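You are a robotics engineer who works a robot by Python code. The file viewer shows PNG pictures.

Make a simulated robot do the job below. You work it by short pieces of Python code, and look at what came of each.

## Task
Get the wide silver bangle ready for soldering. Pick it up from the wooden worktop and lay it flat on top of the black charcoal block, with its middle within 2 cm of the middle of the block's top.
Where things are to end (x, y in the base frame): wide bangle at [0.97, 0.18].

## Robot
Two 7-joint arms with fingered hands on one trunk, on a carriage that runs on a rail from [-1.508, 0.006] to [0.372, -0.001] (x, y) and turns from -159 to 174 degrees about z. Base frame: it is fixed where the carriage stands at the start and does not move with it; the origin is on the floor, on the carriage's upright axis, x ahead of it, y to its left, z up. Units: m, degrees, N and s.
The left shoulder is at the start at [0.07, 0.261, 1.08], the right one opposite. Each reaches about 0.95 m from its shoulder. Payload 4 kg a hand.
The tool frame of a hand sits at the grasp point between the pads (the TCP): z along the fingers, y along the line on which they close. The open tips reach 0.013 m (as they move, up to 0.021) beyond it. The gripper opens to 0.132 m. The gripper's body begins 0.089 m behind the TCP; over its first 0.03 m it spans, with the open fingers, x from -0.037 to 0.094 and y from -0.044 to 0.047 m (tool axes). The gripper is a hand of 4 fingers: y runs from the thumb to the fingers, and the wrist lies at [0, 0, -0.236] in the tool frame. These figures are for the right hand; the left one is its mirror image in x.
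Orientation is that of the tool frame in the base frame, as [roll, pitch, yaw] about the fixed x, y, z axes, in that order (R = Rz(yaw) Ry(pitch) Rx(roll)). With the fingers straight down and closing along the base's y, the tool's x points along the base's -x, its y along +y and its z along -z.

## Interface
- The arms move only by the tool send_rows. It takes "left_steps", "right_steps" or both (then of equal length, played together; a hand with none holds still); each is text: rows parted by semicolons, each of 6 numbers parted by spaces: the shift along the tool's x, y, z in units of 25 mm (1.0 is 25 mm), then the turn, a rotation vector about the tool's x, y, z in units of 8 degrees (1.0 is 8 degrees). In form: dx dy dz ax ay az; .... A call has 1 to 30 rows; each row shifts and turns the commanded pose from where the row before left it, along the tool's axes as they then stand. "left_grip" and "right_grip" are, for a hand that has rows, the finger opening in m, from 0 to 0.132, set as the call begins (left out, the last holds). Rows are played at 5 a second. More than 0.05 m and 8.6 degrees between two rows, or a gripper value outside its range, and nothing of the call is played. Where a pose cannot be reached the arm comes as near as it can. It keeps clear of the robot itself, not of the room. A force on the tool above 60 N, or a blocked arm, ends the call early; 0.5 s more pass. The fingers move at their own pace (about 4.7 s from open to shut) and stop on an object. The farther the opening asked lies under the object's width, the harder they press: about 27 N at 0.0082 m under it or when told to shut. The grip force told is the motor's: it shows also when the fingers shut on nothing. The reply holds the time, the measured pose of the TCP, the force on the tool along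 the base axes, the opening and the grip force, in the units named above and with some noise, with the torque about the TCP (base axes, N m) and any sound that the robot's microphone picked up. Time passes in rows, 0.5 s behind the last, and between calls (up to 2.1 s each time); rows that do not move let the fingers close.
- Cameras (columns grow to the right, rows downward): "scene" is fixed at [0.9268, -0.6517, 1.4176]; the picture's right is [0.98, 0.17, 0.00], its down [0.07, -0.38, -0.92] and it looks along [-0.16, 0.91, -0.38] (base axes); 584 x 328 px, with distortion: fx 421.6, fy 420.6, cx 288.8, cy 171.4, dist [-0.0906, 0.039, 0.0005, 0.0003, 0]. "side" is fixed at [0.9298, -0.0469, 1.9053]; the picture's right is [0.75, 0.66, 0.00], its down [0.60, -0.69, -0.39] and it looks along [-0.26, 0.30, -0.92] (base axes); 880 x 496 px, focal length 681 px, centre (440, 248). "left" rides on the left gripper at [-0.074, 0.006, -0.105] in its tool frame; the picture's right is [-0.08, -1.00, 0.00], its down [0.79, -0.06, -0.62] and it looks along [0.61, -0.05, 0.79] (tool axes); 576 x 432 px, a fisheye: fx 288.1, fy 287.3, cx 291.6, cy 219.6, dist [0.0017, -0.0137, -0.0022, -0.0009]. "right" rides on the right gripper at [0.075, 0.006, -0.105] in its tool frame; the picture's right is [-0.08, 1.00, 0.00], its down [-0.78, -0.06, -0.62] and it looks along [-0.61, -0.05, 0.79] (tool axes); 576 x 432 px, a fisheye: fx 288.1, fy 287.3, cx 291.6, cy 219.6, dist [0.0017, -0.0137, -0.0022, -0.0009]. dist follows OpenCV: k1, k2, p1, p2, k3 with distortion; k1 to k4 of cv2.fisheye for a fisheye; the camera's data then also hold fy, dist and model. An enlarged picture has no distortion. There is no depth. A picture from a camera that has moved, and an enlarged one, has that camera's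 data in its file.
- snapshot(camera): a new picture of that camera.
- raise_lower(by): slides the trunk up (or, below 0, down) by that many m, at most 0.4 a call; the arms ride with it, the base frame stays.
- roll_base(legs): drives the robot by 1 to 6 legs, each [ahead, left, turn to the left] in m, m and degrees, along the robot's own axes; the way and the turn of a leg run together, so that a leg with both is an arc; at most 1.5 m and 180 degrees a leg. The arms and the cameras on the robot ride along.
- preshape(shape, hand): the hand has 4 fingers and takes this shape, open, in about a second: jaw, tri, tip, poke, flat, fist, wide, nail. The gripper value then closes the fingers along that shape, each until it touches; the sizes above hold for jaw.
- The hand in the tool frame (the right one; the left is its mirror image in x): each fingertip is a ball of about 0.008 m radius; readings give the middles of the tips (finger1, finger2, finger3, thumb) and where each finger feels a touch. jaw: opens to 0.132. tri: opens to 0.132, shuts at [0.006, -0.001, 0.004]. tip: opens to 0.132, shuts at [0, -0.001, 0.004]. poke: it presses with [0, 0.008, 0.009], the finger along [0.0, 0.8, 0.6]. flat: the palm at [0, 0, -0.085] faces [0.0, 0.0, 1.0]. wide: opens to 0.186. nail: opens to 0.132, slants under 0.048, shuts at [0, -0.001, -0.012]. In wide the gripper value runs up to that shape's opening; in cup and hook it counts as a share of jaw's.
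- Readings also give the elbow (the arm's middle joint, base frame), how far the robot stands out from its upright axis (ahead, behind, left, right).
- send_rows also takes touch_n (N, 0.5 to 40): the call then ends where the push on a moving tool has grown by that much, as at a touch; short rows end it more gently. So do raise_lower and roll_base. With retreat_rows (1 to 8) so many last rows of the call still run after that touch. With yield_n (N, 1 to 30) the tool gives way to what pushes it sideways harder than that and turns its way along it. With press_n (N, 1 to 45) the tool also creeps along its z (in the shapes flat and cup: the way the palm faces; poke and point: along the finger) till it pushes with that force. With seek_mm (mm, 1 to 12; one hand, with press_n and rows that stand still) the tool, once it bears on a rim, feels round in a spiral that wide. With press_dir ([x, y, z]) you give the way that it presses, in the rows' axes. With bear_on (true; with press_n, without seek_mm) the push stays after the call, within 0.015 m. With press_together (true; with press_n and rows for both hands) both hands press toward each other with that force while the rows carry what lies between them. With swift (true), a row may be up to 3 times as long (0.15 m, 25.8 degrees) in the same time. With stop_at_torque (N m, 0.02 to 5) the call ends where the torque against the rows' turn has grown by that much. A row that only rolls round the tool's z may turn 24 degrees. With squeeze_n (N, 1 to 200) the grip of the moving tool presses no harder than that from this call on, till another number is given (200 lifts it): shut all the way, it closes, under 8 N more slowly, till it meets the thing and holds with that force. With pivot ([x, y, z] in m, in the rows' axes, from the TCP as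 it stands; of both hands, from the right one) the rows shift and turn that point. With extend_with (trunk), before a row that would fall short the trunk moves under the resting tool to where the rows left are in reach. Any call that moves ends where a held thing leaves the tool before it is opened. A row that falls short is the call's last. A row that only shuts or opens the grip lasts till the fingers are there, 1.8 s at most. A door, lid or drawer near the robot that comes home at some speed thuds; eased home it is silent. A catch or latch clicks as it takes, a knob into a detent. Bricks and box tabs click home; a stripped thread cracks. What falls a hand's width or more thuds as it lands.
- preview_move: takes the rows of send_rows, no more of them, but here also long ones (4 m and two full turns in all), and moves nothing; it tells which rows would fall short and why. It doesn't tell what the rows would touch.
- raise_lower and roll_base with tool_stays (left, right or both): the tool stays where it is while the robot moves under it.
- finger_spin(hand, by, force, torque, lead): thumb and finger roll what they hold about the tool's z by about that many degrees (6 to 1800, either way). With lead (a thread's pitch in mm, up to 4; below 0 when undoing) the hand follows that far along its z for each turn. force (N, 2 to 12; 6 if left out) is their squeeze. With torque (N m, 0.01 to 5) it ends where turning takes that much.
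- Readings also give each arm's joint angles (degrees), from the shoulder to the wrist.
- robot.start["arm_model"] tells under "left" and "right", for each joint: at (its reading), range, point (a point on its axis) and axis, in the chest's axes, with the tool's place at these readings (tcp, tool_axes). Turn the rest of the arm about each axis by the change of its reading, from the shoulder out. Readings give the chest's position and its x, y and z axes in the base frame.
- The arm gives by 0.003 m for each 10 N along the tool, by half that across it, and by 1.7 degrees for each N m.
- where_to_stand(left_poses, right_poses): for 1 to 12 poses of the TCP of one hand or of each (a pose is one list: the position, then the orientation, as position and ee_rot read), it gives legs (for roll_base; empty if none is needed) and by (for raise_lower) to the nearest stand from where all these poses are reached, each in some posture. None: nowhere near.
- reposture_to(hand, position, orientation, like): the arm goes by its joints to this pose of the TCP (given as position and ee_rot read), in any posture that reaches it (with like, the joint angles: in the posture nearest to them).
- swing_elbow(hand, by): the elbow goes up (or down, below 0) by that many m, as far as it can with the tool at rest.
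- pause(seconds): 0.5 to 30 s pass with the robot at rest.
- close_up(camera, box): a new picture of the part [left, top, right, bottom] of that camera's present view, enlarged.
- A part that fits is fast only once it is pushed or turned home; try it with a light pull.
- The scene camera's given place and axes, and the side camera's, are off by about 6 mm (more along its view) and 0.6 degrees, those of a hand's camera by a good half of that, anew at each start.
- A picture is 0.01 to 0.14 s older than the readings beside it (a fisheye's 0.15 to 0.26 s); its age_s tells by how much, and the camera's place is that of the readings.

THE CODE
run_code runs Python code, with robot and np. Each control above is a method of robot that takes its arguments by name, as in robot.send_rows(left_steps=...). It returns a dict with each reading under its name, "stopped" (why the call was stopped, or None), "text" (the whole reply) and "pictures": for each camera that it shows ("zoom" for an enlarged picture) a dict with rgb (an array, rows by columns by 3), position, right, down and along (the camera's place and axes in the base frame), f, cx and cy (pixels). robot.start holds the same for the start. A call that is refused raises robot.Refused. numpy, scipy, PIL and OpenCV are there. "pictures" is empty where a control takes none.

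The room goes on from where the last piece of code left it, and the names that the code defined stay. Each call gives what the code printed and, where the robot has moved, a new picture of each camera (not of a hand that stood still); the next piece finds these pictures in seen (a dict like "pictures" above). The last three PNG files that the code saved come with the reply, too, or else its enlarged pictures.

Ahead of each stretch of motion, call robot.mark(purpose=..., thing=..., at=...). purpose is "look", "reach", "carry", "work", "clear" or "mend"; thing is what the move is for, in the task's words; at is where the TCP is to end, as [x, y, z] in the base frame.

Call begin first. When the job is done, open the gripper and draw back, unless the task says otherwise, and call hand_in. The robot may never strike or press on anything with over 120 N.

Request:
begin()

```text
The code runs in /workdir/runs/start0.
clock: 0.0
left_position: [0.5325, 0.4071, 1.1524]
left_ee_rot: [-180.0, 0.0, 180.0]
left_ft_force: [-0.2, 0.5, -0.2]
left_ft_torque: [0.0, 0.0, 0.0]
left_grip_width: 0.1318
left_grip_force: 0.0
left_shape: jaw
left_fingertips: [[-0.024, 0.0733, 0.0048], [0.0003, 0.0742, 0.0052], [0.023, 0.0735, 0.0047], [-0.0004, -0.0758, 0.0041]]
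left_joint angles: [-21.7, 142.1, 19.9, 74.2, -41.6, 92.9, -84.8]
left_elbow: [0.2067, 0.4812, 1.3472]
right_position: [0.6463, -0.1593, 1.2134]
right_ee_rot: [-179.9, 0.1, 179.9]
right_ft_force: [0.2, 0.1, -0.3]
right_ft_torque: [0.02, 0.02, -0.02]
right_grip_width: 0.1318
right_grip_force: 0.1
right_shape: jaw
right_fingertips: [[0.0233, 0.0733, 0.0057], [-0.0001, 0.0737, 0.0052], [-0.0228, 0.0747, 0.0051], [0.0005, -0.0757, 0.0033]]
right_joint angles: [126.8, 6.7, -116.4, 23.8, -55.8, 115.2, 106.3]
right_elbow: [0.3778, -0.2785, 1.2925]
trunk travel left (down, up): [-0.557, 0.383]
robot x, y, heading: [0.0023, -0.0001, 0.1]
stands out: [0.714, 1.718, 0.56, 0.353]
chest position: [0.001, 0.0, 1.0809]
chest axes: [[1.0, 0.0, 0.0], [0.0, 1.0, 0.0], [0.0, 0.0, 1.0]]
at 0 s; pictures: scene, right, left, side
```

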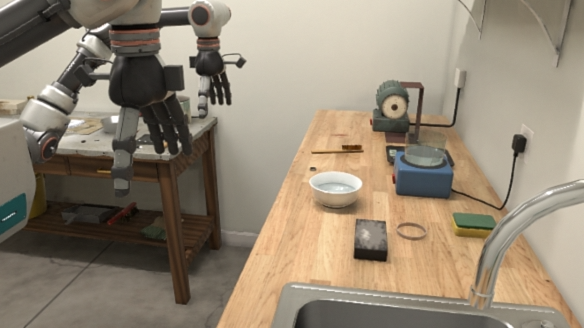

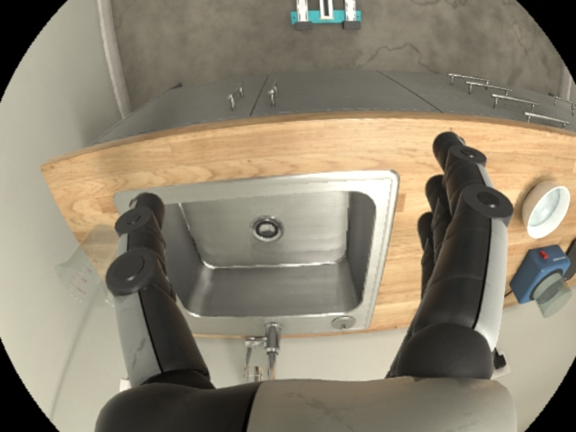

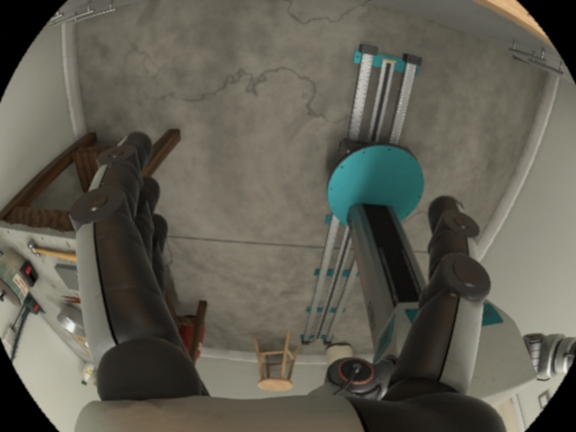

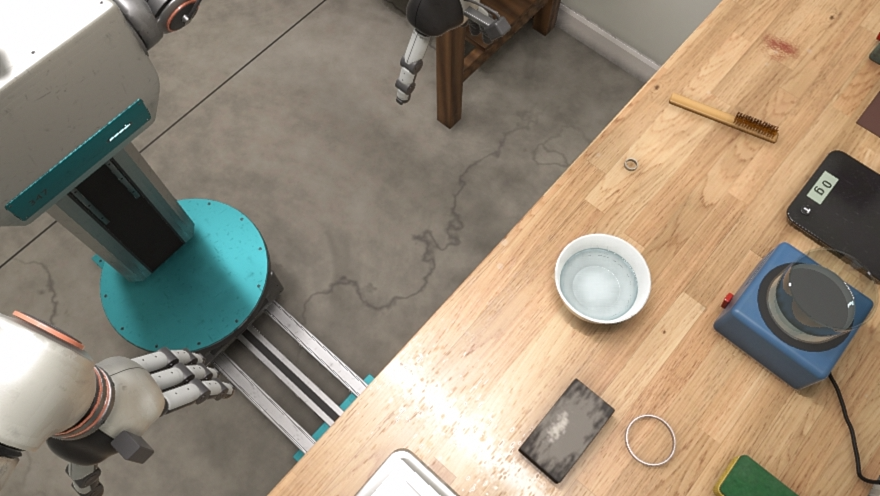

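```python
from PIL import Image
import json
S=robot.start
print(S.keys())
for k,p in S['pictures'].items():
    print(k,{a:(b if a!='rgb' else b.shape) for a,b in p.items()})
print(S['arm_model'])
z1=robot.close_up(camera='side',box=[500,360,720,496])
z2=robot.close_up(camera='scene',box=[340,200,450,270])
for z in (z1,z2):
    p=z['pictures']['zoom'];print({a:(b if a!='rgb' else b.shape) for a,b in p.items()})
```

```text
dict_keys(['stopped', 'text', 'clock', 'left_position', 'left_ee_rot', 'left_ft_force', 'left_ft_torque', 'left_grip_width', 'left_grip_force', 'left_shape', 'left_fingertips', 'left_joint angles', 'left_elbow', 'right_position', 'right_ee_rot', 'right_ft_force', 'right_ft_torque', 'right_grip_width', 'right_grip_force', 'right_shape', 'right_fingertips', 'right_joint angles', 'right_elbow', 'trunk travel left (down, up)', 'robot x, y, heading', 'stands out', 'chest position', 'chest axes', 'pictures', 'arm_model'])
scene {'position': array([ 0.9268, -0.6517,  1.4176]), 'right': array([0.9847, 0.1743, 0.    ]), 'down': array([ 0.0665, -0.3759, -0.9243]), 'along': array([-0.1611,  0.9101, -0.3817]), 'f': 421.6, 'cx': 288.8, 'cy': 171.4, 'fy': 420.6, 'dist': array([-0.0906,  0.039 ,  0.0005,  0.0003,  0.    ]), 'model': 'radial', 'age_s': 0.084, 'rgb': (328, 584, 3)}
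right {'position': array([ 0.5725, -0.152 ,  1.3177]), 'right': array([ 0.0798,  0.9968, -0.0018]), 'down': array([ 0.7845, -0.0617,  0.617 ]), 'along': array([ 0.615 , -0.0507, -0.7869]), 'f': 288.1, 'cx': 291.6, 'cy': 219.6, 'fy': 287.3, 'dist': array([ 0.0017, -0.0137, -0.0022, -0.0009]), 'model': 'fisheye', 'age_s': 0.235, 'rgb': (432, 576, 3)}
left {'position': array([0.6062, 0.4146, 1.2572]), 'right': array([ 7.820e-02, -9.969e-01,  5.000e-04]), 'down': array([-0.7846, -0.0612,  0.6169]), 'along': array([-0.615 , -0.0486, -0.787 ]), 'f': 288.1, 'cx': 291.6, 'cy': 219.6, 'fy': 287.3, 'dist': array([ 0.0017, -0.0137, -0.0022, -0.0009]), 'model': 'fisheye', 'age_s': 0.213, 'rgb': (432, 576, 3)}
side {'position': array([ 0.9298, -0.0469,  1.9053]), 'right': array([0.7536, 0.6573, 0.    ]), 'down': array([ 0.6039, -0.6924, -0.3948]), 'along': array([-0.2595,  0.2975, -0.9188]), 'f': 681.4, 'cx': 440.0, 'cy': 248.0, 'age_s': 0.104, 'rgb': (496, 880, 3)}
{'left': {'at': [-21.72, 142.1, 19.86, 74.23, -41.56, 92.89, -84.77], 'range': [[-66.0, 170.0], [-23.0, 147.0], [-147.0, 147.0], [2.0, 144.0], [-164.0, 164.0], [-115.0, 115.0], [-172.0, 172.0]], 'point': [[0.07, 0.1879, 0.0], [0.07, 0.261, 0.0], [0.1027, 0.3297, 0.0819], [0.2086, 0.4815, 0.2683], [0.3145, 0.4927, 0.2971], [0.532, 0.4077, 0.3084], [0.5321, 0.4077, 0.2534]], 'axis': [[0.0, -1.0, 0.0], [0.929, 0.0, -0.3701], [-0.2921, -0.6143, -0.733], [0.1017, 0.7421, -0.6625], [-0.9946, 0.0911, -0.0507], [0.0912, 0.9958, 0.0002], [-0.0002, -0.0002, 1.0]], 'slides': [False, False, False, False, False, False, False], 'tcp': [0.5321, 0.4078, 0.0721], 'tool_axes': [[-1.0, 0.0, -0.0002], [0.0, 1.0, 0.0002], [0.0002, 0.0002, -1.0]]}, 'right': {'at': [126.85, 6.72, -116.42, 23.82, -55.84, 115.16, 106.28], 'range': [[-66.0, 170.0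], [-23.0, 147.0], [-147.0, 147.0], [2.0, 144.0], [-164.0, 164.0], [-115.0, 115.0], [-172.0, 172.0]], 'point': [[0.07, -0.188, 0.0], [0.07, -0.2611, 0.0], [0.1588, -0.2741, 0.0666], [0.3771, -0.2768, 0.2127], [0.4689, -0.2771, 0.2737], [0.6461, -0.1583, 0.3695], [0.6462, -0.1583, 0.3145]], 'axis': [[0.0, -1.0, 0.0], [0.5997, 0.0, -0.8002], [0.7947, -0.1171, 0.5956], [-0.4954, 0.4418, 0.7479], [0.8687, 0.2521, 0.4265], [-0.2783, 0.9605, -0.001], [0.0016, -0.0006, -1.0]], 'slides': [False, False, False, False, False, False, False], 'tcp': [0.6465, -0.1584, 0.1332], 'tool_axes': [[-1.0, 0.0022, -0.0016], [0.0022, 1.0, -0.0006], [0.0016, -0.0006, -1.0]]}}
{'position': array([ 0.9298, -0.0469,  1.9053]), 'right': array([0.7536, 0.6573, 0.    ]), 'down': array([ 0.6039, -0.6924, -0.3948]), 'along': array([-0.2595,  0.2975, -0.9188]), 'f': 2485.0, 'cx': -180.0, 'cy': -408.5, 'age_s': 0.104, 'rgb': (496, 880, 3)}
{'position': array([ 0.9268, -0.6517,  1.4176]), 'right': array([0.9847, 0.1743, 0.    ]), 'down': array([ 0.0665, -0.3759, -0.9243]), 'along': array([-0.1611,  0.9101, -0.3817]), 'f': 1921.7, 'cx': -198.6, 'cy': -130.8, 'age_s': 0.084, 'rgb': (327, 584, 3)}
at 0 s; pictures: 002_zoom.png, 003_zoom.png
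```

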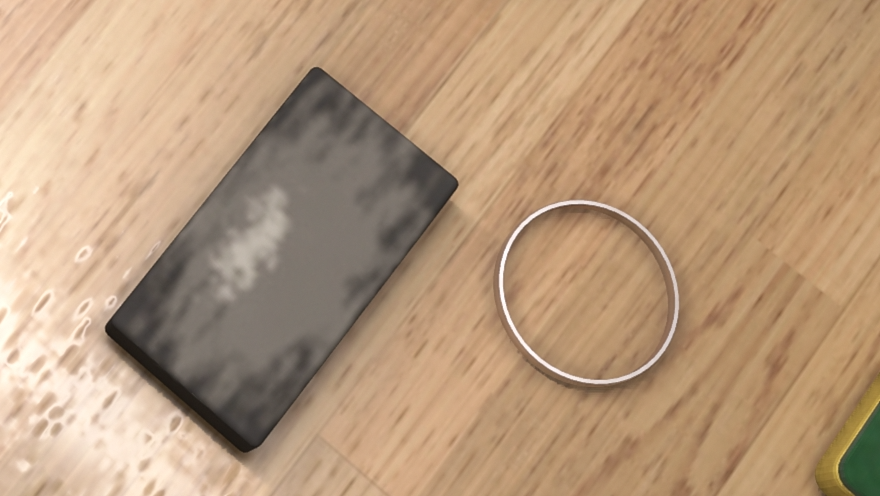

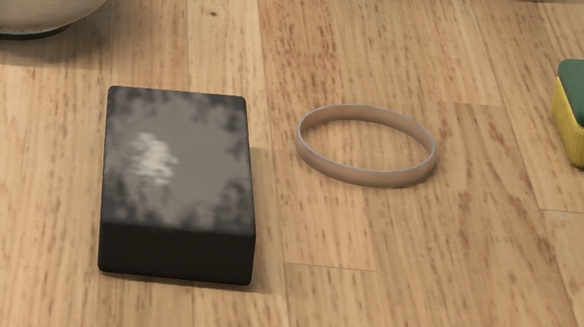

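```python
import cv2
from scipy.spatial.transform import Rotation as Rot
def ray(p,u,v):
    fy=p.get('fy',p['f'])
    if 'dist' in p and p.get('model')=='fisheye':
        K=np.array([[p['f'],0,p['cx']],[0,fy,p['cy']],[0,0,1]])
        x,y=cv2.fisheye.undistortPoints(np.array([[[u,v]]],float),K,np.array(p['dist'],float))[0,0]
    elif 'dist' in p:
        K=np.array([[p['f'],0,p['cx']],[0,fy,p['cy']],[0,0,1]])
        x,y=cv2.undistortPoints(np.array([[[u,v]]],float),K,np.array(p['dist'],float))[0,0]
    else:
        x=(u-p['cx'])/p['f'];y=(v-p['cy'])/fy
    d=np.array(p['right'])*x+np.array(p['down'])*y+np.array(p['along'])
    return np.array(p['position']),d/np.linalg.norm(d)
def tri(rs):
    A=np.zeros((3,3));b=np.zeros(3)
    for o,d in rs:
        M=np.eye(3)-np.outer(d,d);A+=M;b+=M@o
    X=np.linalg.solve(A,b)
    return X,[np.linalg.norm(np.cross(X-o,d)) for o,d in rs]
def onz(p,u,v,z):
    o,d=ray(p,u,v);return o+d*(z-o[2])/d[2]
def proj(p,X):
    X=np.atleast_2d(X)-p['position']
    c=np.stack([X@p['right'],X@p['down'],X@p['along']],1)
    fy=p.get('fy',p['f']);K=np.array([[p['f'],0,p['cx']],[0,fy,p['cy']],[0,0,1]])
    if p.get('model')=='fisheye':
        return cv2.fisheye.projectPoints(c[None],np.zeros(3),np.zeros(3),K,np.array(p['dist'],float))[0][0]
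    return cv2.projectPoints(c,np.zeros(3),np.zeros(3),K,np.array(p.get('dist',np.zeros(5)),float))[0][:,0]
np.set_printoptions(precision=4,suppress=True)
A=z1['pictures']['zoom'];B=z2['pictures']['zoom']
for a,b in [((316,65),(108,85)),((460,183),(246,96)),((254,447),(256,233)),((106,324),(101,222)),((589,291),(367,138))]:
    print(tri([ray(A,*a),ray(B,*b)]))
z3=robot.close_up(camera='side',box=[578,398,724,480])
z4=robot.close_up(camera='scene',box=[363,204,460,258])
z5=robot.close_up(camera='side',box=[560,60,880,240])
```

```text
(array([0.933 , 0.2436, 0.9324]), [np.float64(0.002693826327738102), np.float64(0.002693826327738241)])
(array([1.0027, 0.2431, 0.933 ]), [np.float64(0.0022785933130561324), np.float64(0.0022785933130563185)])
(array([1.0018, 0.1134, 0.9338]), [np.float64(0.0016551379388766749), np.float64(0.0016551379388762535)])
(array([0.9328, 0.1119, 0.9327]), [np.float64(0.0019284596666490576), np.float64(0.0019284596666489999)])
(array([1.066 , 0.2485, 0.9116]), [np.float64(0.002455180212869462), np.float64(0.0024551802128693393)])
at 0 s; pictures: 004_zoom.png, 005_zoom.png, 006_zoom.png
```

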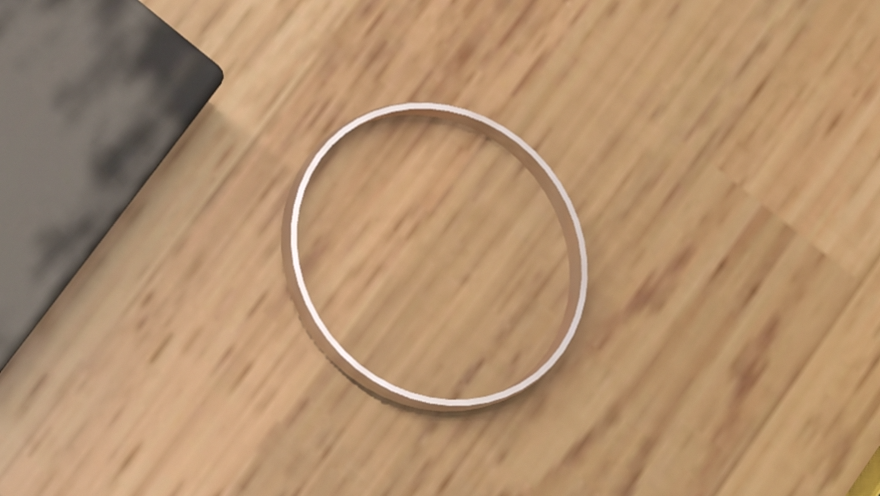

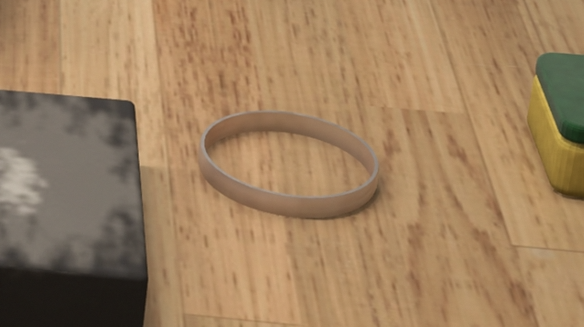

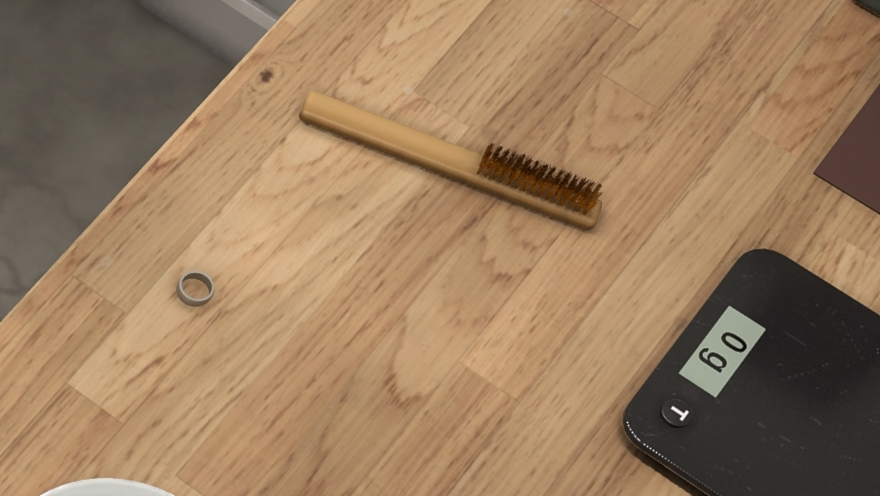

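```python
C=z3['pictures']['zoom'];D=z4['pictures']['zoom']
im=C['rgb'].astype(int)
m=(im[...,2]>185)&(im[...,0]>195)
ys,xs=np.nonzero(m);k=(xs>280)&(xs<600)&(ys>90)&(ys<420);xs=xs[k];ys=ys[k]
P=np.array([onz(C,x,y,0.9116) for x,y in zip(xs,ys)])
e=cv2.fitEllipse((P[:,:2]*1000).astype(np.float32));print(e,len(P))
c=np.array(e[0])/1000
r=np.linalg.norm(P[:,:2]-c,axis=1);th=np.degrees(np.arctan2(*(P[:,:2]-c).T[::-1]))
for a in range(-180,180,20):
    s=(abs(th-a)<2);print(a,r[s].min().round(4),r[s].max().round(4))
# height: front rim top and bottom in the scene
X=onz(D,300,197,0.9116);print(X)
for dz in (0.008,0.010,0.012):print(dz,proj(D,X-[0,0,dz]))
X=onz(B,256,233,0.9335)
for dz in (0.028,0.030,0.032,.034):print(dz,proj(B,X-[0,0,dz]))
s=S['pictures']['side'];sc=S['pictures']['scene']
for n,a,b in [('bowl',(602,278),(336,182)),('pot lid',(815,297),(423,153)),('pot corner',(799,387),(452,172)),('pot corner',(715,323),(396,169)),('sponge',(742,456),(452,213))]:
    print(n,tri([ray(s,*a),ray(sc,*b)]))
rr=S['pictures']['right']
print('faucet base',tri([ray(rr,273,328),ray(sc,480,308)]))
```

```text
((1068.16796875, 248.4617156982422), (67.77014923095703, 67.80169677734375), 116.4880142211914) 4611
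-180 0.0333 0.0345
-160 0.0332 0.0345
-140 0.0332 0.0345
-120 0.0333 0.0345
-100 0.0332 0.0345
-80 0.0333 0.0345
-60 0.0333 0.0345
-40 0.0333 0.0344
-20 0.0333 0.0345
0 0.0334 0.0344
20 0.0334 0.0344
40 0.0335 0.0343
60 0.0334 0.0344
80 0.0334 0.0344
100 0.0333 0.0344
120 0.0333 0.0344
140 0.0332 0.0344
160 0.0332 0.0345
[1.064  0.2154 0.9116]
0.008 [[297.7044 214.7177]]
0.01 [[297.1231 219.1329]]
0.012 [[296.5427 223.5411]]
0.028 [[250.4978 285.0854]]
0.03 [[250.1087 288.7574]]
0.032 [[249.7202 292.4229]]
0.034 [[249.3324 296.0821]]
bowl (array([0.8738, 0.3787, 0.964 ]), [np.float64(0.0019493091397787918), np.float64(0.0019493091397786732)])
pot lid (array([1.1139, 0.5305, 1.008 ]), [np.float64(0.004021742599674463), np.float64(0.0040217425996745)])
pot corner (array([1.1678, 0.4068, 1.0028]), [np.float64(0.0025295740218285925), np.float64(0.002529574021828958)])
pot corner (array([1.0307, 0.411 , 0.9998]), [np.float64(0.0036284245493979524), np.float64(0.003628424549397874)])
sponge (array([1.167 , 0.3056, 0.9355]), [np.float64(0.0042332905132014785), np.float64(0.004233290513201444)])
faucet base (array([ 1.0777, -0.2184,  1.0462]), [np.float64(0.024399761529881887), np.float64(0.024399761529881873)])
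at 0 s; pictures: none, as the robot has not moved
```

```python
o=[180,0,180]
poses=[[1.067,0.2485,1.0]+o,[1.067,0.2485,0.92]+o,[0.968,0.178,0.95]+o,[0.968,0.178,1.08]+o]
w=robot.where_to_stand(left_poses=poses);print(w['text'] if isinstance(w,dict) else w)
z6=robot.close_up(camera='right',box=[200,280,360,400])
z7=robot.close_up(camera='scene',box=[300,168,584,328])
for u,v in [(268,495),(480,265),(720,2)]:print('edge',onz(s,u,v,0.902))
```

```text
legs: [[0.3693, -0.0013, 0.0], [0.0, 0.0, -15.0]]
by: 0.0
edge [ 0.7117 -0.1597  0.902 ]
edge [0.7135 0.2975 0.902 ]
edge [0.7129 1.0098 0.902 ]
at 0 s; pictures: scene, side, 008_zoom.png, 009_zoom.png
```

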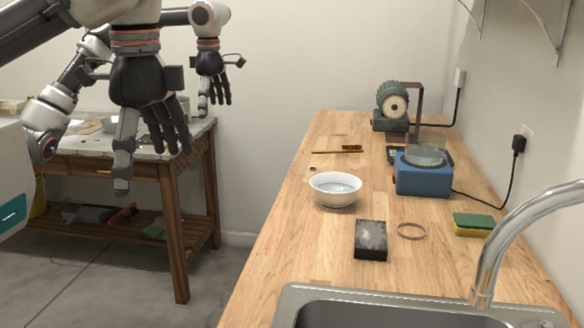

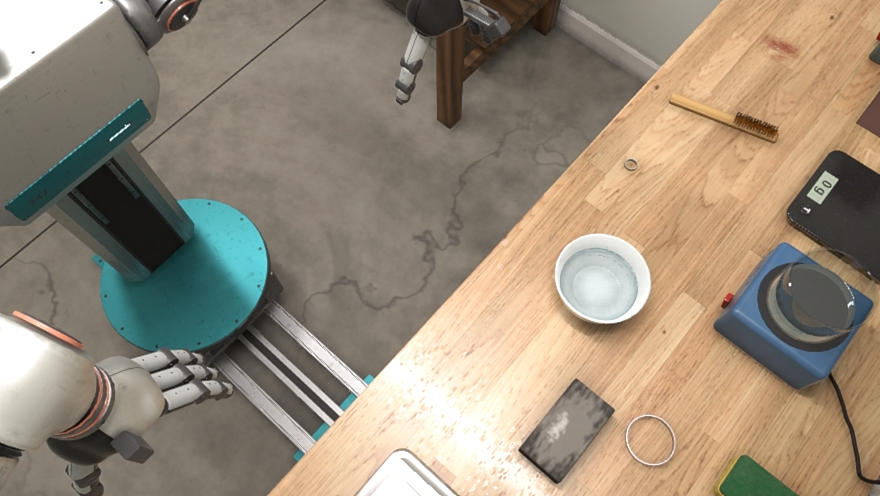

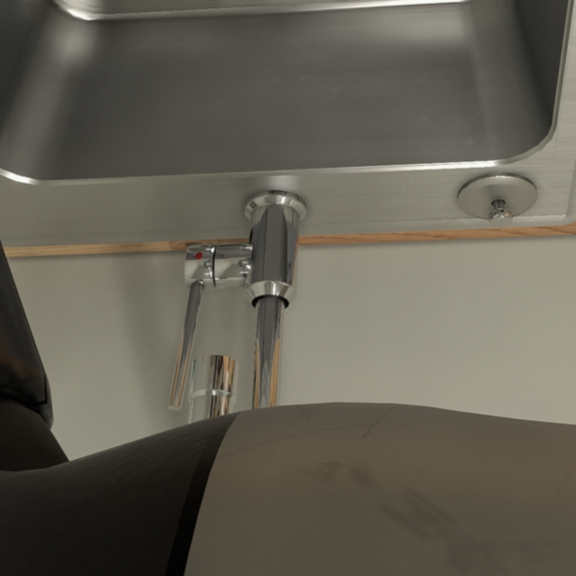

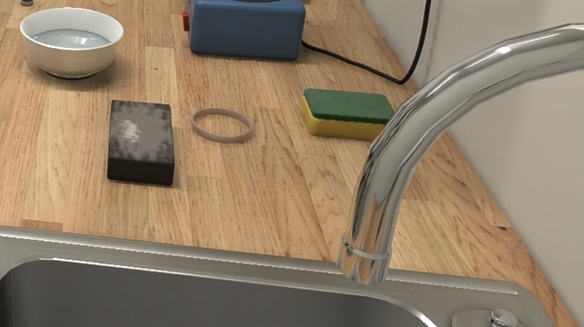

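```python
E=z6['pictures']['zoom'];F=z7['pictures']['zoom']
print('spout',tri([ray(E,215,357),ray(F,361,276)]),'base',onz(E,275,207,0.905))
from scipy.spatial.transform import Slerp
def RR(e):return Rot.from_euler('xyz',e,degrees=True)
def rows_from(p0,R0,poses):
    out=[];p=np.array(p0,float);R=R0
    for q,Q in poses:
        d=R.inv().apply(np.array(q)-p)/0.025;a=np.degrees((R.inv()*Q).as_rotvec())/8
        out.append(' '.join('%.4f'%v for v in (*d,*a)));p=np.array(q,float);R=Q
    return '; '.join(out)
def bez(ctrl,R0,R1,n,ease=True):
    ctrl=np.array(ctrl,float);tt=np.linspace(0,1,400)
    from math import comb
    m=len(ctrl)-1
    c=sum(comb(m,i)*((1-tt)**(m-i)*tt**i)[:,None]*ctrl[i] for i in range(m+1))
    L=np.r_[0,np.cumsum(np.linalg.norm(np.diff(c,axis=0),axis=1))]
    u=np.arange(1,n+1)/n
    if ease:u=u*u*(3-2*u)
    sl=Slerp([0,1],Rot.concatenate([R0,R1]))
    return [(np.array([np.interp(x*L[-1],L,c[:,k]) for k in range(3)]),sl(min(1,x))) for x in u]
p0=np.array(S['left_position']);R0=RR(S['left_ee_rot'])
for x0,h,yaw in [(0.37,0,0),(0.37,-15,0),(0.33,-25,0),(0.33,-25,-10),(0.35,-28,0),(0.30,-25,0),(0.33,-30,0)]:
    Z=Rot.from_euler('z',-h,degrees=True)
    ps=[(Z.apply(np.array(q[:3])-[x0,0,0]),Z*RR([180,0,180+yaw])) for q in poses]
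    r=robot.preview_move(left_steps=rows_from(p0,R0,ps))
    print(x0,h,yaw,'right hand at',Z.inv().apply(S['right_position'])+[x0,0,0],'left at',Z.inv().apply(p0)+[x0,0,0],'\n  ',r['text'])
```

```text
spout (array([ 1.0707, -0.2578,  1.1089]), [np.float64(0.0013337583873187764), np.float64(0.001333758387318903)]) base [ 1.269  -0.2591  0.905 ]
0.37 0 0 right hand at [ 1.0163 -0.1593  1.2134] left at [0.9025 0.4071 1.1524] 
   left hand would fall short: row 1, 2, 3, 4 (row 1: joint 1, 2 at its end (1 is at the shoulder); short by 0.057 m and 0.0 degrees; another posture of the arm reaches the last pose; with extend_with the robot looks for a place from which the rows are in reach)
left fingertips at the last pose, as now bent (base frame): [[0.621, 0.253, 1.075], [0.598, 0.253, 1.075], [0.575, 0.253, 1.075], [0.598, 0.103, 1.076]]
0.37 -15 0 right hand at [ 0.953  -0.3211  1.2134] left at [0.9897 0.2554 1.1524] 
   every row is in reach
left fingertips at the last pose, as now bent (base frame): [[0.534, 0.405, 1.075], [0.512, 0.399, 1.075], [0.49, 0.393, 1.075], [0.551, 0.254, 1.076]]
0.33 -25 0 right hand at [ 0.8484 -0.4175  1.2134] left at [0.9847 0.1439 1.1524] 
   every row is in reach
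left fingertips at the last pose, as now bent (base frame): [[0.492, 0.508, 1.075], [0.471, 0.499, 1.075], [0.45, 0.489, 1.075], [0.535, 0.363, 1.076]]
0.33 -25 -10 right hand at [ 0.8484 -0.4175  1.2134] left at [0.9847 0.1439 1.1524] 
   every row is in reach
left fingertips at the last pose, as now bent (base frame): [[0.506, 0.509, 1.075], [0.483, 0.503, 1.075], [0.461, 0.497, 1.075], [0.522, 0.358, 1.076]]
0.35 -28 0 right hand at [ 0.8459 -0.4441  1.2134] left at [1.0113 0.1095 1.1524] 
   every row is in reach
left fingertips at the last pose, as now bent (base frame): [[0.447, 0.524, 1.075], [0.427, 0.513, 1.075], [0.407, 0.503, 1.075], [0.497, 0.381, 1.076]]
0.3 -25 0 right hand at [ 0.8184 -0.4175  1.2134] left at [0.9547 0.1439 1.1524] 
   every row is in reach
left fingertips at the last pose, as now bent (base frame): [[0.519, 0.521, 1.075], [0.499, 0.511, 1.075], [0.478, 0.502, 1.075], [0.562, 0.375, 1.076]]
0.33 -30 0 right hand at [ 0.8101 -0.4611  1.2134] left at [0.9947 0.0863 1.1524] 
   every row is in reach
left fingertips at the last pose, as now bent (base frame): [[0.446, 0.549, 1.075], [0.426, 0.538, 1.075], [0.406, 0.526, 1.075], [0.501, 0.408, 1.076]]
at 0 s; pictures: scene, side
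```

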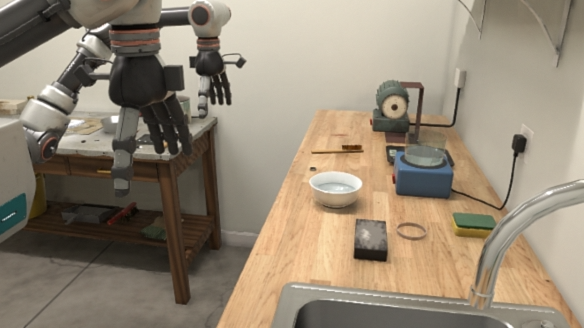

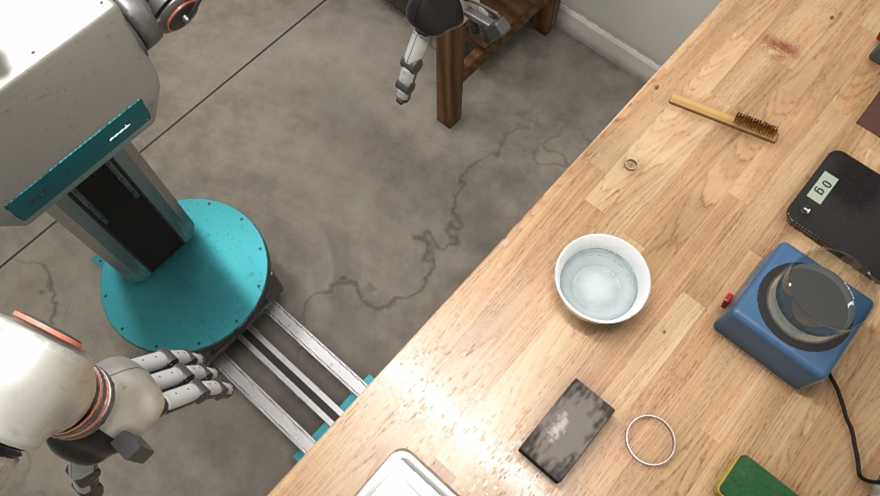

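```python
x0,h=0.315,-22
Z=Rot.from_euler('z',-h,degrees=True)
ps=[(Z.apply(np.array(q[:3])+[0.015,0,0]-[x0,0,0]),R0) for q in poses]
t=robot.preview_move(left_steps=rows_from(p0,R0,ps))['text'];print(t)
print('worktop end',onz(rr,42,165,0.902))
if t.startswith('every row'):
    tgt=Z.inv().apply(p0)+[x0,0,0]
    robot.mark(purpose='reach',thing='wide silver bangle',at=[round(float(v),3) for v in tgt])
    a=np.radians(11);L=(x0-0.002)*a/np.sin(a)
    r=robot.roll_base(legs=[[float(L*np.cos(a)),float(L*np.sin(a)),h]]);print(r['text'])
```

```text
every row is in reach
left fingertips at the last pose, as now bent (base frame): [[0.575, 0.49, 1.075], [0.552, 0.49, 1.075], [0.529, 0.49, 1.075], [0.552, 0.34, 1.076]]
worktop end [ 0.7074 -0.6986  0.902 ]
clock: 2.7
left_position: [0.9582, 0.1749, 1.1529]
left_ee_rot: [180.0, 0.0, 157.8]
left_ft_force: [-0.3, 0.1, 0.3]
left_ft_torque: [0.0, -0.05, -0.02]
left_grip_width: 0.1318
left_grip_force: 0.2
left_shape: jaw
left_fingertips: [[-0.024, 0.0733, 0.0048], [0.0003, 0.0742, 0.0052], [0.023, 0.0735, 0.0047], [-0.0004, -0.0758, 0.0041]]
left_joint angles: [-21.7, 142.1, 19.9, 74.2, -41.6, 92.9, -84.8]
left_elbow: [0.6825, 0.3645, 1.349]
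right_position: [0.8493, -0.3905, 1.2147]
right_ee_rot: [180.0, 0.0, 157.7]
right_ft_force: [-0.1, -0.1, 0.2]
right_ft_torque: [-0.04, 0.01, -0.02]
right_grip_width: 0.1318
right_grip_force: 0.0
right_shape: jaw
right_fingertips: [[0.0233, 0.0733, 0.0057], [-0.0001, 0.0737, 0.0052], [-0.0228, 0.0747, 0.0051], [0.0005, -0.0757, 0.0033]]
right_joint angles: [126.8, 6.7, -116.4, 23.8, -55.8, 115.2, 106.3]
right_elbow: [0.5549, -0.4007, 1.2934]
trunk travel left (down, up): [-0.557, 0.383]
robot x, y, heading: [0.3087, -0.0003, -22.1]
stands out: [0.713, 1.927, 0.56, 0.872]
chest position: [0.3105, -0.0012, 1.0796]
chest axes: [[0.926, -0.3774, 0.0006], [0.3774, 0.926, -0.0002], [-0.0005, 0.0004, 1.0]]
at 3 s; pictures: scene, right, left, side
```

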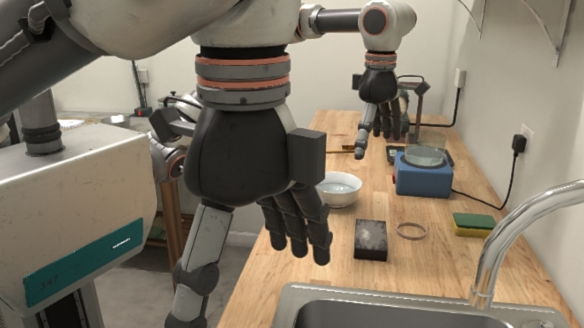

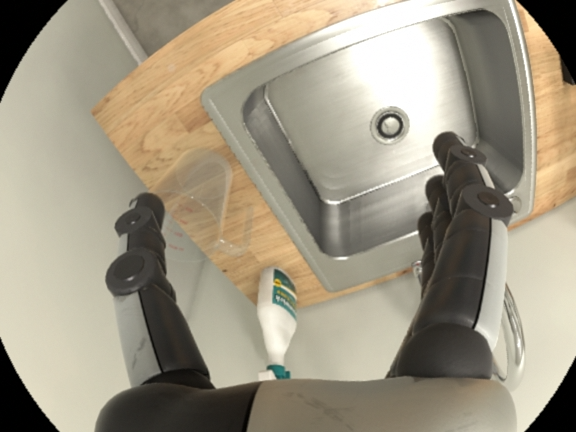

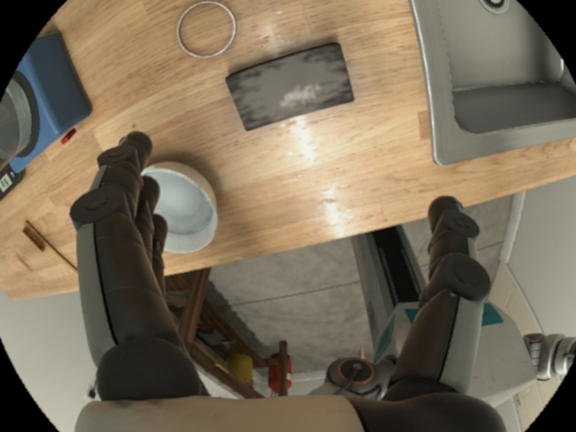

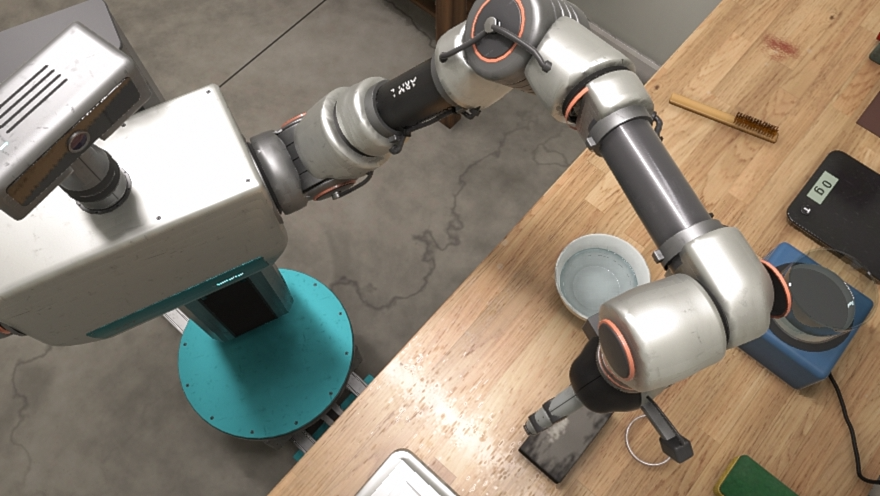

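```python
L1=seen['left']
z8=robot.close_up(camera='left',box=[165,0,365,150]);G=z8['pictures']['zoom']
print(onz(L1,206.5,29,0.9116))
for uv in [(226,77),(339,42),(354,100),(246,131)]:print(onz(L1,*uv,0.933))
print({a:(b if a!='rgb' else b.shape) for a,b in G.items()})
```

```text
[1.063  0.2448 0.9116]
[0.9995 0.2394 0.933 ]
[0.9994 0.1098 0.933 ]
[0.9292 0.1103 0.933 ]
[0.9294 0.2421 0.933 ]
{'position': array([1.0271, 0.1542, 1.2575]), 'right': array([-0.303 , -0.953 ,  0.0004]), 'down': array([-0.7502,  0.2387,  0.6166]), 'along': array([-0.5877,  0.1865, -0.7873]), 'f': 608.4, 'cx': 373.7, 'cy': 688.3, 'age_s': 0.237, 'rgb': (576, 576, 3)}
at 3 s; pictures: 022_zoom.png
```

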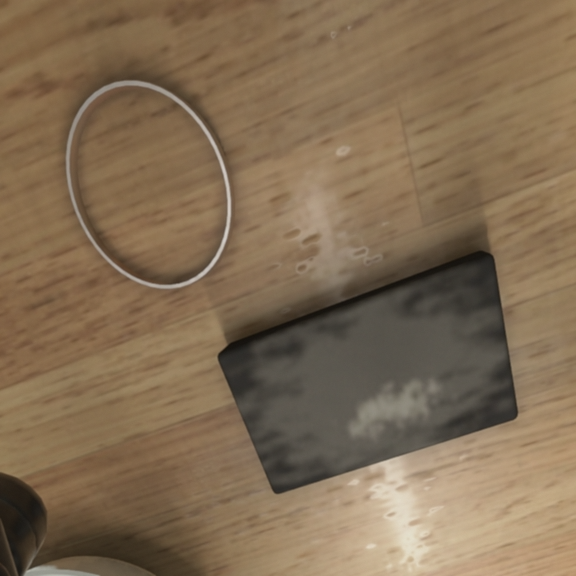

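```python
pc=np.array(r['left_position']);Rc=RR(r['left_ee_rot']);Rg=RR([180,0,157.8])
tgt=np.array([1.065,0.247,0.958])
path=bez([pc,[1.055,0.24,1.10],[1.065,0.247,1.04],tgt],Rc,Rg,12)
st=rows_from(pc,Rc,path)
t=robot.preview_move(left_steps=st)['text'];print(t)
if t.startswith('every row'):
    robot.mark(purpose='reach',thing='wide silver bangle',at=tgt.tolist())
    r=robot.send_rows(left_steps=st,left_grip=0.094);print(r['text'])
```

```text
every row is in reach
left fingertips at the last pose, as now bent (base frame): [[1.113, 0.308, 0.952], [1.092, 0.316, 0.952], [1.07, 0.325, 0.952], [1.035, 0.177, 0.953]]
clock: 5.6
left_position: [1.0638, 0.2479, 0.9585]
left_ee_rot: [180.0, 0.0, 157.8]
left_ft_force: [0.4, -0.2, 0.3]
left_ft_torque: [-0.02, 0.01, 0.0]
left_grip_width: 0.0932
left_grip_force: 0.1
left_shape: jaw
left_fingertips: [[-0.0228, 0.0556, 0.0061], [0.0001, 0.0554, 0.0057], [0.023, 0.0539, 0.0065], [-0.0004, -0.056, 0.0035]]
left_joint angles: [-44.1, 133.4, 19.8, 65.2, -48.3, 76.8, -95.5]
left_elbow: [0.7615, 0.3808, 1.2477]
right_position: [0.8498, -0.3909, 1.2143]
right_ee_rot: [180.0, 0.0, 157.7]
right_ft_force: [0.1, 0.1, -0.4]
right_ft_torque: [0.02, -0.04, 0.01]
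right_grip_width: 0.1318
right_grip_force: 0.0
right_shape: jaw
right_fingertips: [[0.0233, 0.0733, 0.0057], [-0.0001, 0.0737, 0.0052], [-0.0228, 0.0747, 0.0051], [0.0005, -0.0757, 0.0033]]
right_joint angles: [126.9, 6.7, -116.4, 23.8, -55.8, 115.2, 106.3]
right_elbow: [0.5549, -0.4007, 1.2934]
left joints allow a turn about the tool's z of: [80.0, -280.0]
trunk travel left (down, up): [-0.557, 0.383]
robot x, y, heading: [0.3088, -0.0003, -22.1]
stands out: [0.714, 1.927, 0.627, 0.872]
chest position: [0.311, -0.0015, 1.0795]
chest axes: [[0.926, -0.3775, 0.0001], [0.3775, 0.926, 0.0], [-0.0001, 0.0, 1.0]]
at 6 s; pictures: scene, left, side
```

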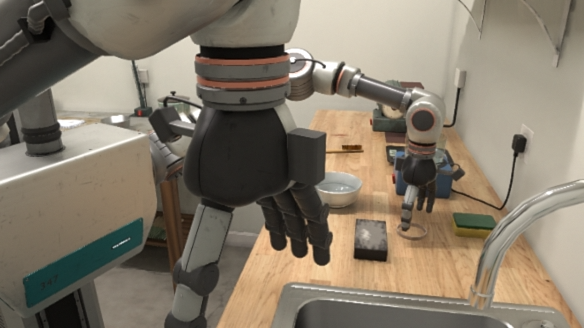

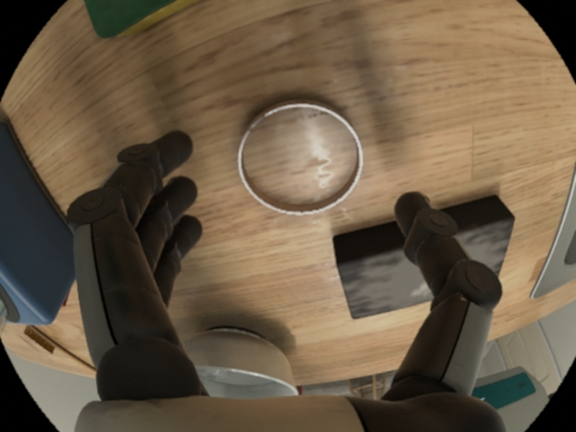

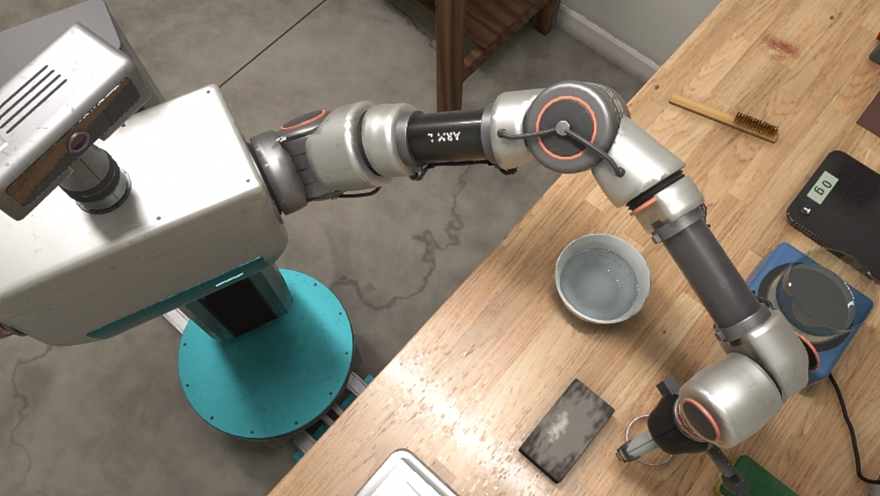

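```python
L2=seen['left']
z9=robot.close_up(camera='left',box=[150,60,450,285]);H=z9['pictures']['zoom']
def rim(p,cen,rad,z,half=0.004):
    g=p['rgb'][...,2].astype(np.float32);out=[]
    for a in np.radians(np.arange(0,360,4)):
        rs=np.linspace(rad-half,rad+half,81)
        X=np.c_[cen[0]+rs*np.cos(a),cen[1]+rs*np.sin(a),np.full(81,z)]
        uv=proj(p,X).astype(np.float32)
        v=cv2.remap(g,uv[None,:,0],uv[None,:,1],cv2.INTER_LINEAR)[0]
        v=np.convolve(v,np.ones(9)/9,'same');out.append(uv[np.argmax(v)])
    return np.array(out)
from scipy.optimize import least_squares
def circ(p,uv,z):
    P=np.array([onz(p,u,v,z) for u,v in uv])[:,:2]
    f=least_squares(lambda q:np.linalg.norm(P-q[:2],axis=1)-q[2],[*P.mean(0),0.034],loss='cauchy',f_scale=0.0003)
    return f.x,np.median(abs(f.fun))
c2=onz(L2,300,157,0.9116)
uvH=rim(H,c2,0.034,0.9116,0.006);uvG=rim(G,[1.063,0.2448],0.034,0.9116)
for z in (0.906,0.908,0.910,0.912,0.914):print(z,circ(H,uvH,z),circ(G,uvG,z))
pc=np.array(r['left_position']);Rc=RR(r['left_ee_rot'])
tips=pc+Rc.apply(r['left_fingertips']);print(tips)
im=H['rgb'].copy()
for (u,v),T in zip(proj(H,tips),tips):cv2.circle(im,(int(round(u)),int(round(v))),int(H['f']*0.008/((T-H['position'])@H['along'])),(0,255,0),1)
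for u,v in uvH:cv2.circle(im,(int(u),int(v)),1,(255,0,0),-1)
Image.fromarray(im).resize((im.shape[1]*2,im.shape[0]*2)).save('h.png')
z10=robot.close_up(camera='scene',box=[350,185,470,252]);J=z10['pictures']['zoom'];im=J['rgb'].copy()
for (u,v),T in zip(proj(J,tips),tips):cv2.circle(im,(int(round(u)),int(round(v))),int(J['f']*0.008/((T-J['position'])@J['along'])),(0,255,0),1)
Image.fromarray(im).save('j.png')
```

```text
0.906 (array([1.0567, 0.244 , 0.0371]), np.float64(8.016616997342726e-05)) (array([1.064 , 0.2477, 0.0352]), np.float64(3.1801195353644424e-05))
0.908 (array([1.0577, 0.2438, 0.0366]), np.float64(7.99792903827222e-05)) (array([1.0638, 0.2472, 0.035 ]), np.float64(3.162189027380857e-05))
0.91 (array([1.0587, 0.2435, 0.0361]), np.float64(7.978962717285903e-05)) (array([1.0635, 0.2466, 0.0348]), np.float64(3.144255954111094e-05))
0.912 (array([1.0597, 0.2433, 0.0357]), np.float64(7.960351790950795e-05)) (array([1.0633, 0.2461, 0.0346]), np.float64(3.126320443930242e-05))
0.914 (array([1.0607, 0.2431, 0.0352]), np.float64(7.94191659065982e-05)) (array([1.0631, 0.2456, 0.0344]), np.float64(3.108382366311807e-05))
[[1.1059 0.2908 0.9524]
 [1.0846 0.2992 0.9528]
 [1.0629 0.3065 0.952 ]
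 [1.043  0.1959 0.955 ]]
at 6 s; pictures: h.png, j.png
```

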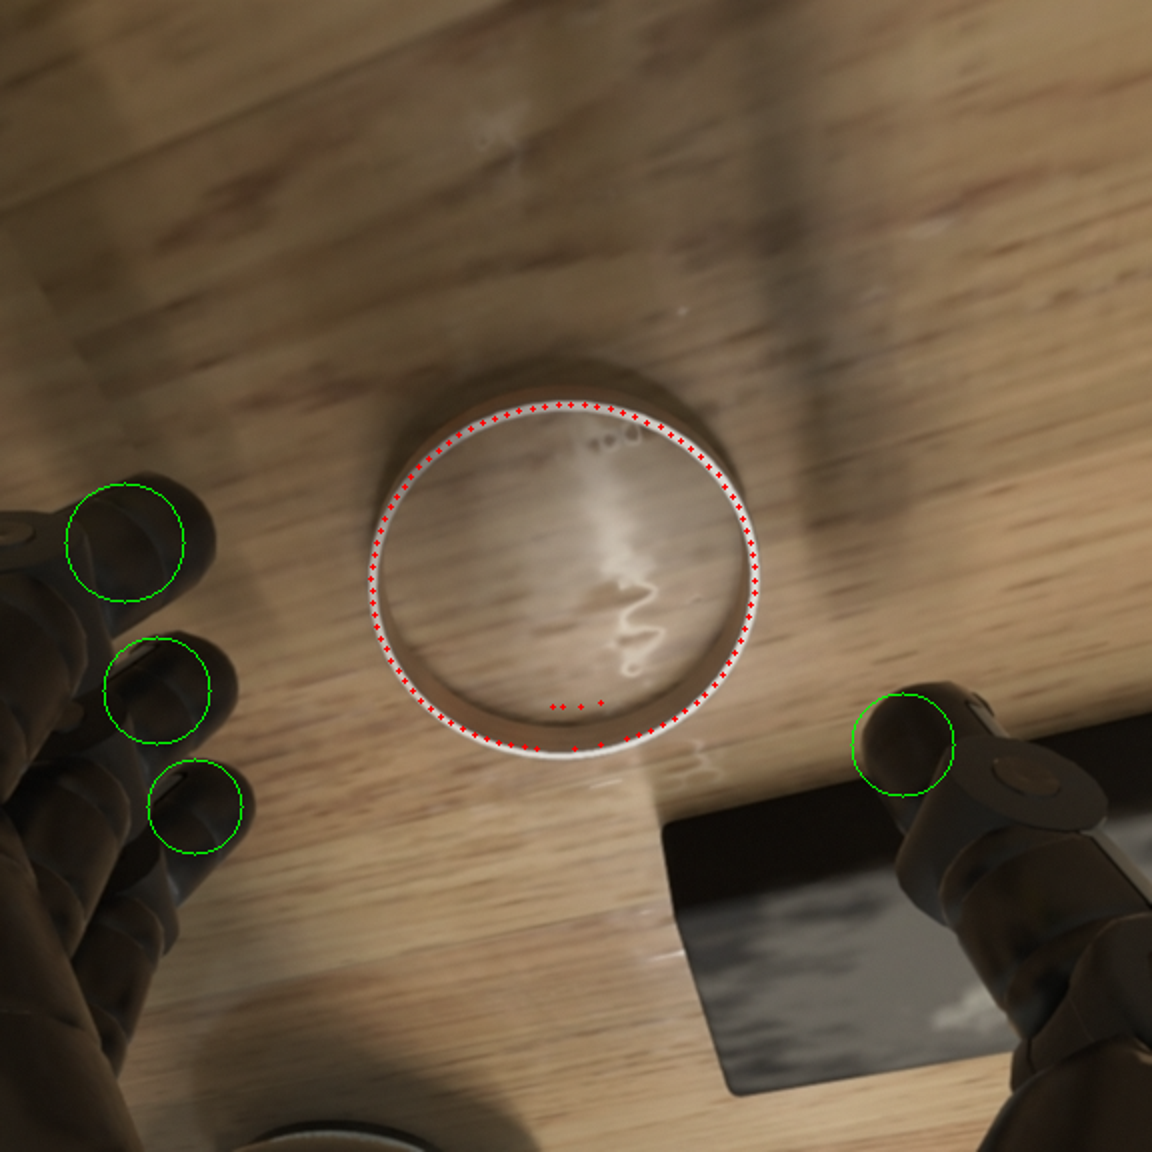

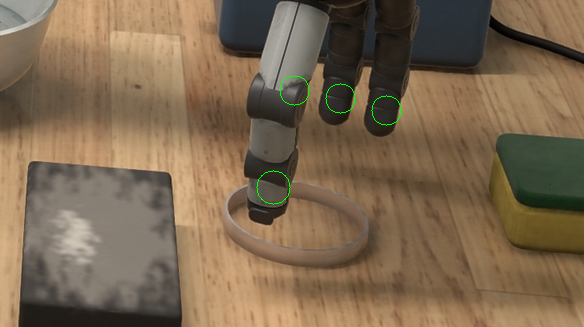

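```python
Rt=Rg*Rot.from_euler('x',-1.0,degrees=True)
cx,cy=1.0635,0.245
path=bez([pc,[cx,cy,0.945],[cx,cy,0.930]],Rc,Rt,6,ease=False)+[(np.array([cx,cy,0.930-0.0012*i]),Rt) for i in range(1,17)]
robot.mark(purpose='reach',thing='wide silver bangle',at=[cx,cy,0.922])
r=robot.send_rows(left_steps=rows_from(pc,Rc,path),touch_n=2.0);print(r['stopped']);print('\n'.join(l for l in r['text'].split('\n') if not l.startswith('right')))
z=robot.close_up(camera='scene',box=[363,200,460,255])
```

```text
stopped in row 11 (left hand): the force on the tool changed by as much as was asked; the commanded pose now lies on the row's line, as far along as the tool got
clock: 8.3
left_position: [1.0634, 0.2453, 0.9242]
left_ee_rot: [178.9, -0.1, 157.8]
left_ft_force: [0.0, -0.1, 0.7]
left_ft_torque: [-0.01, 0.01, 0.0]
left_grip_width: 0.0932
left_grip_force: 0.1
left_shape: jaw
left_fingertips: [[-0.0228, 0.0556, 0.0061], [0.0001, 0.0554, 0.0057], [0.023, 0.0539, 0.0065], [-0.0004, -0.056, 0.0035]]
left_joint angles: [-46.5, 133.4, 19.3, 67.2, -49.3, 72.8, -94.0]
left_elbow: [0.7691, 0.3754, 1.239]
left joints allow a turn about the tool's z of: [80.0, -280.0]
trunk travel left (down, up): [-0.557, 0.383]
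robot x, y, heading: [0.3088, -0.0003, -22.1]
stands out: [0.714, 1.927, 0.624, 0.872]
chest position: [0.3101, -0.001, 1.0795]
chest axes: [[0.926, -0.3775, 0.0], [0.3775, 0.926, 0.0], [0.0, 0.0, 1.0]]
stopped in row 11 (left hand): the force on the tool changed by as much as was asked; the commanded pose now lies on the row's line, as far along as the tool got
at 8 s; pictures: scene, left, side, 029_zoom.png
```

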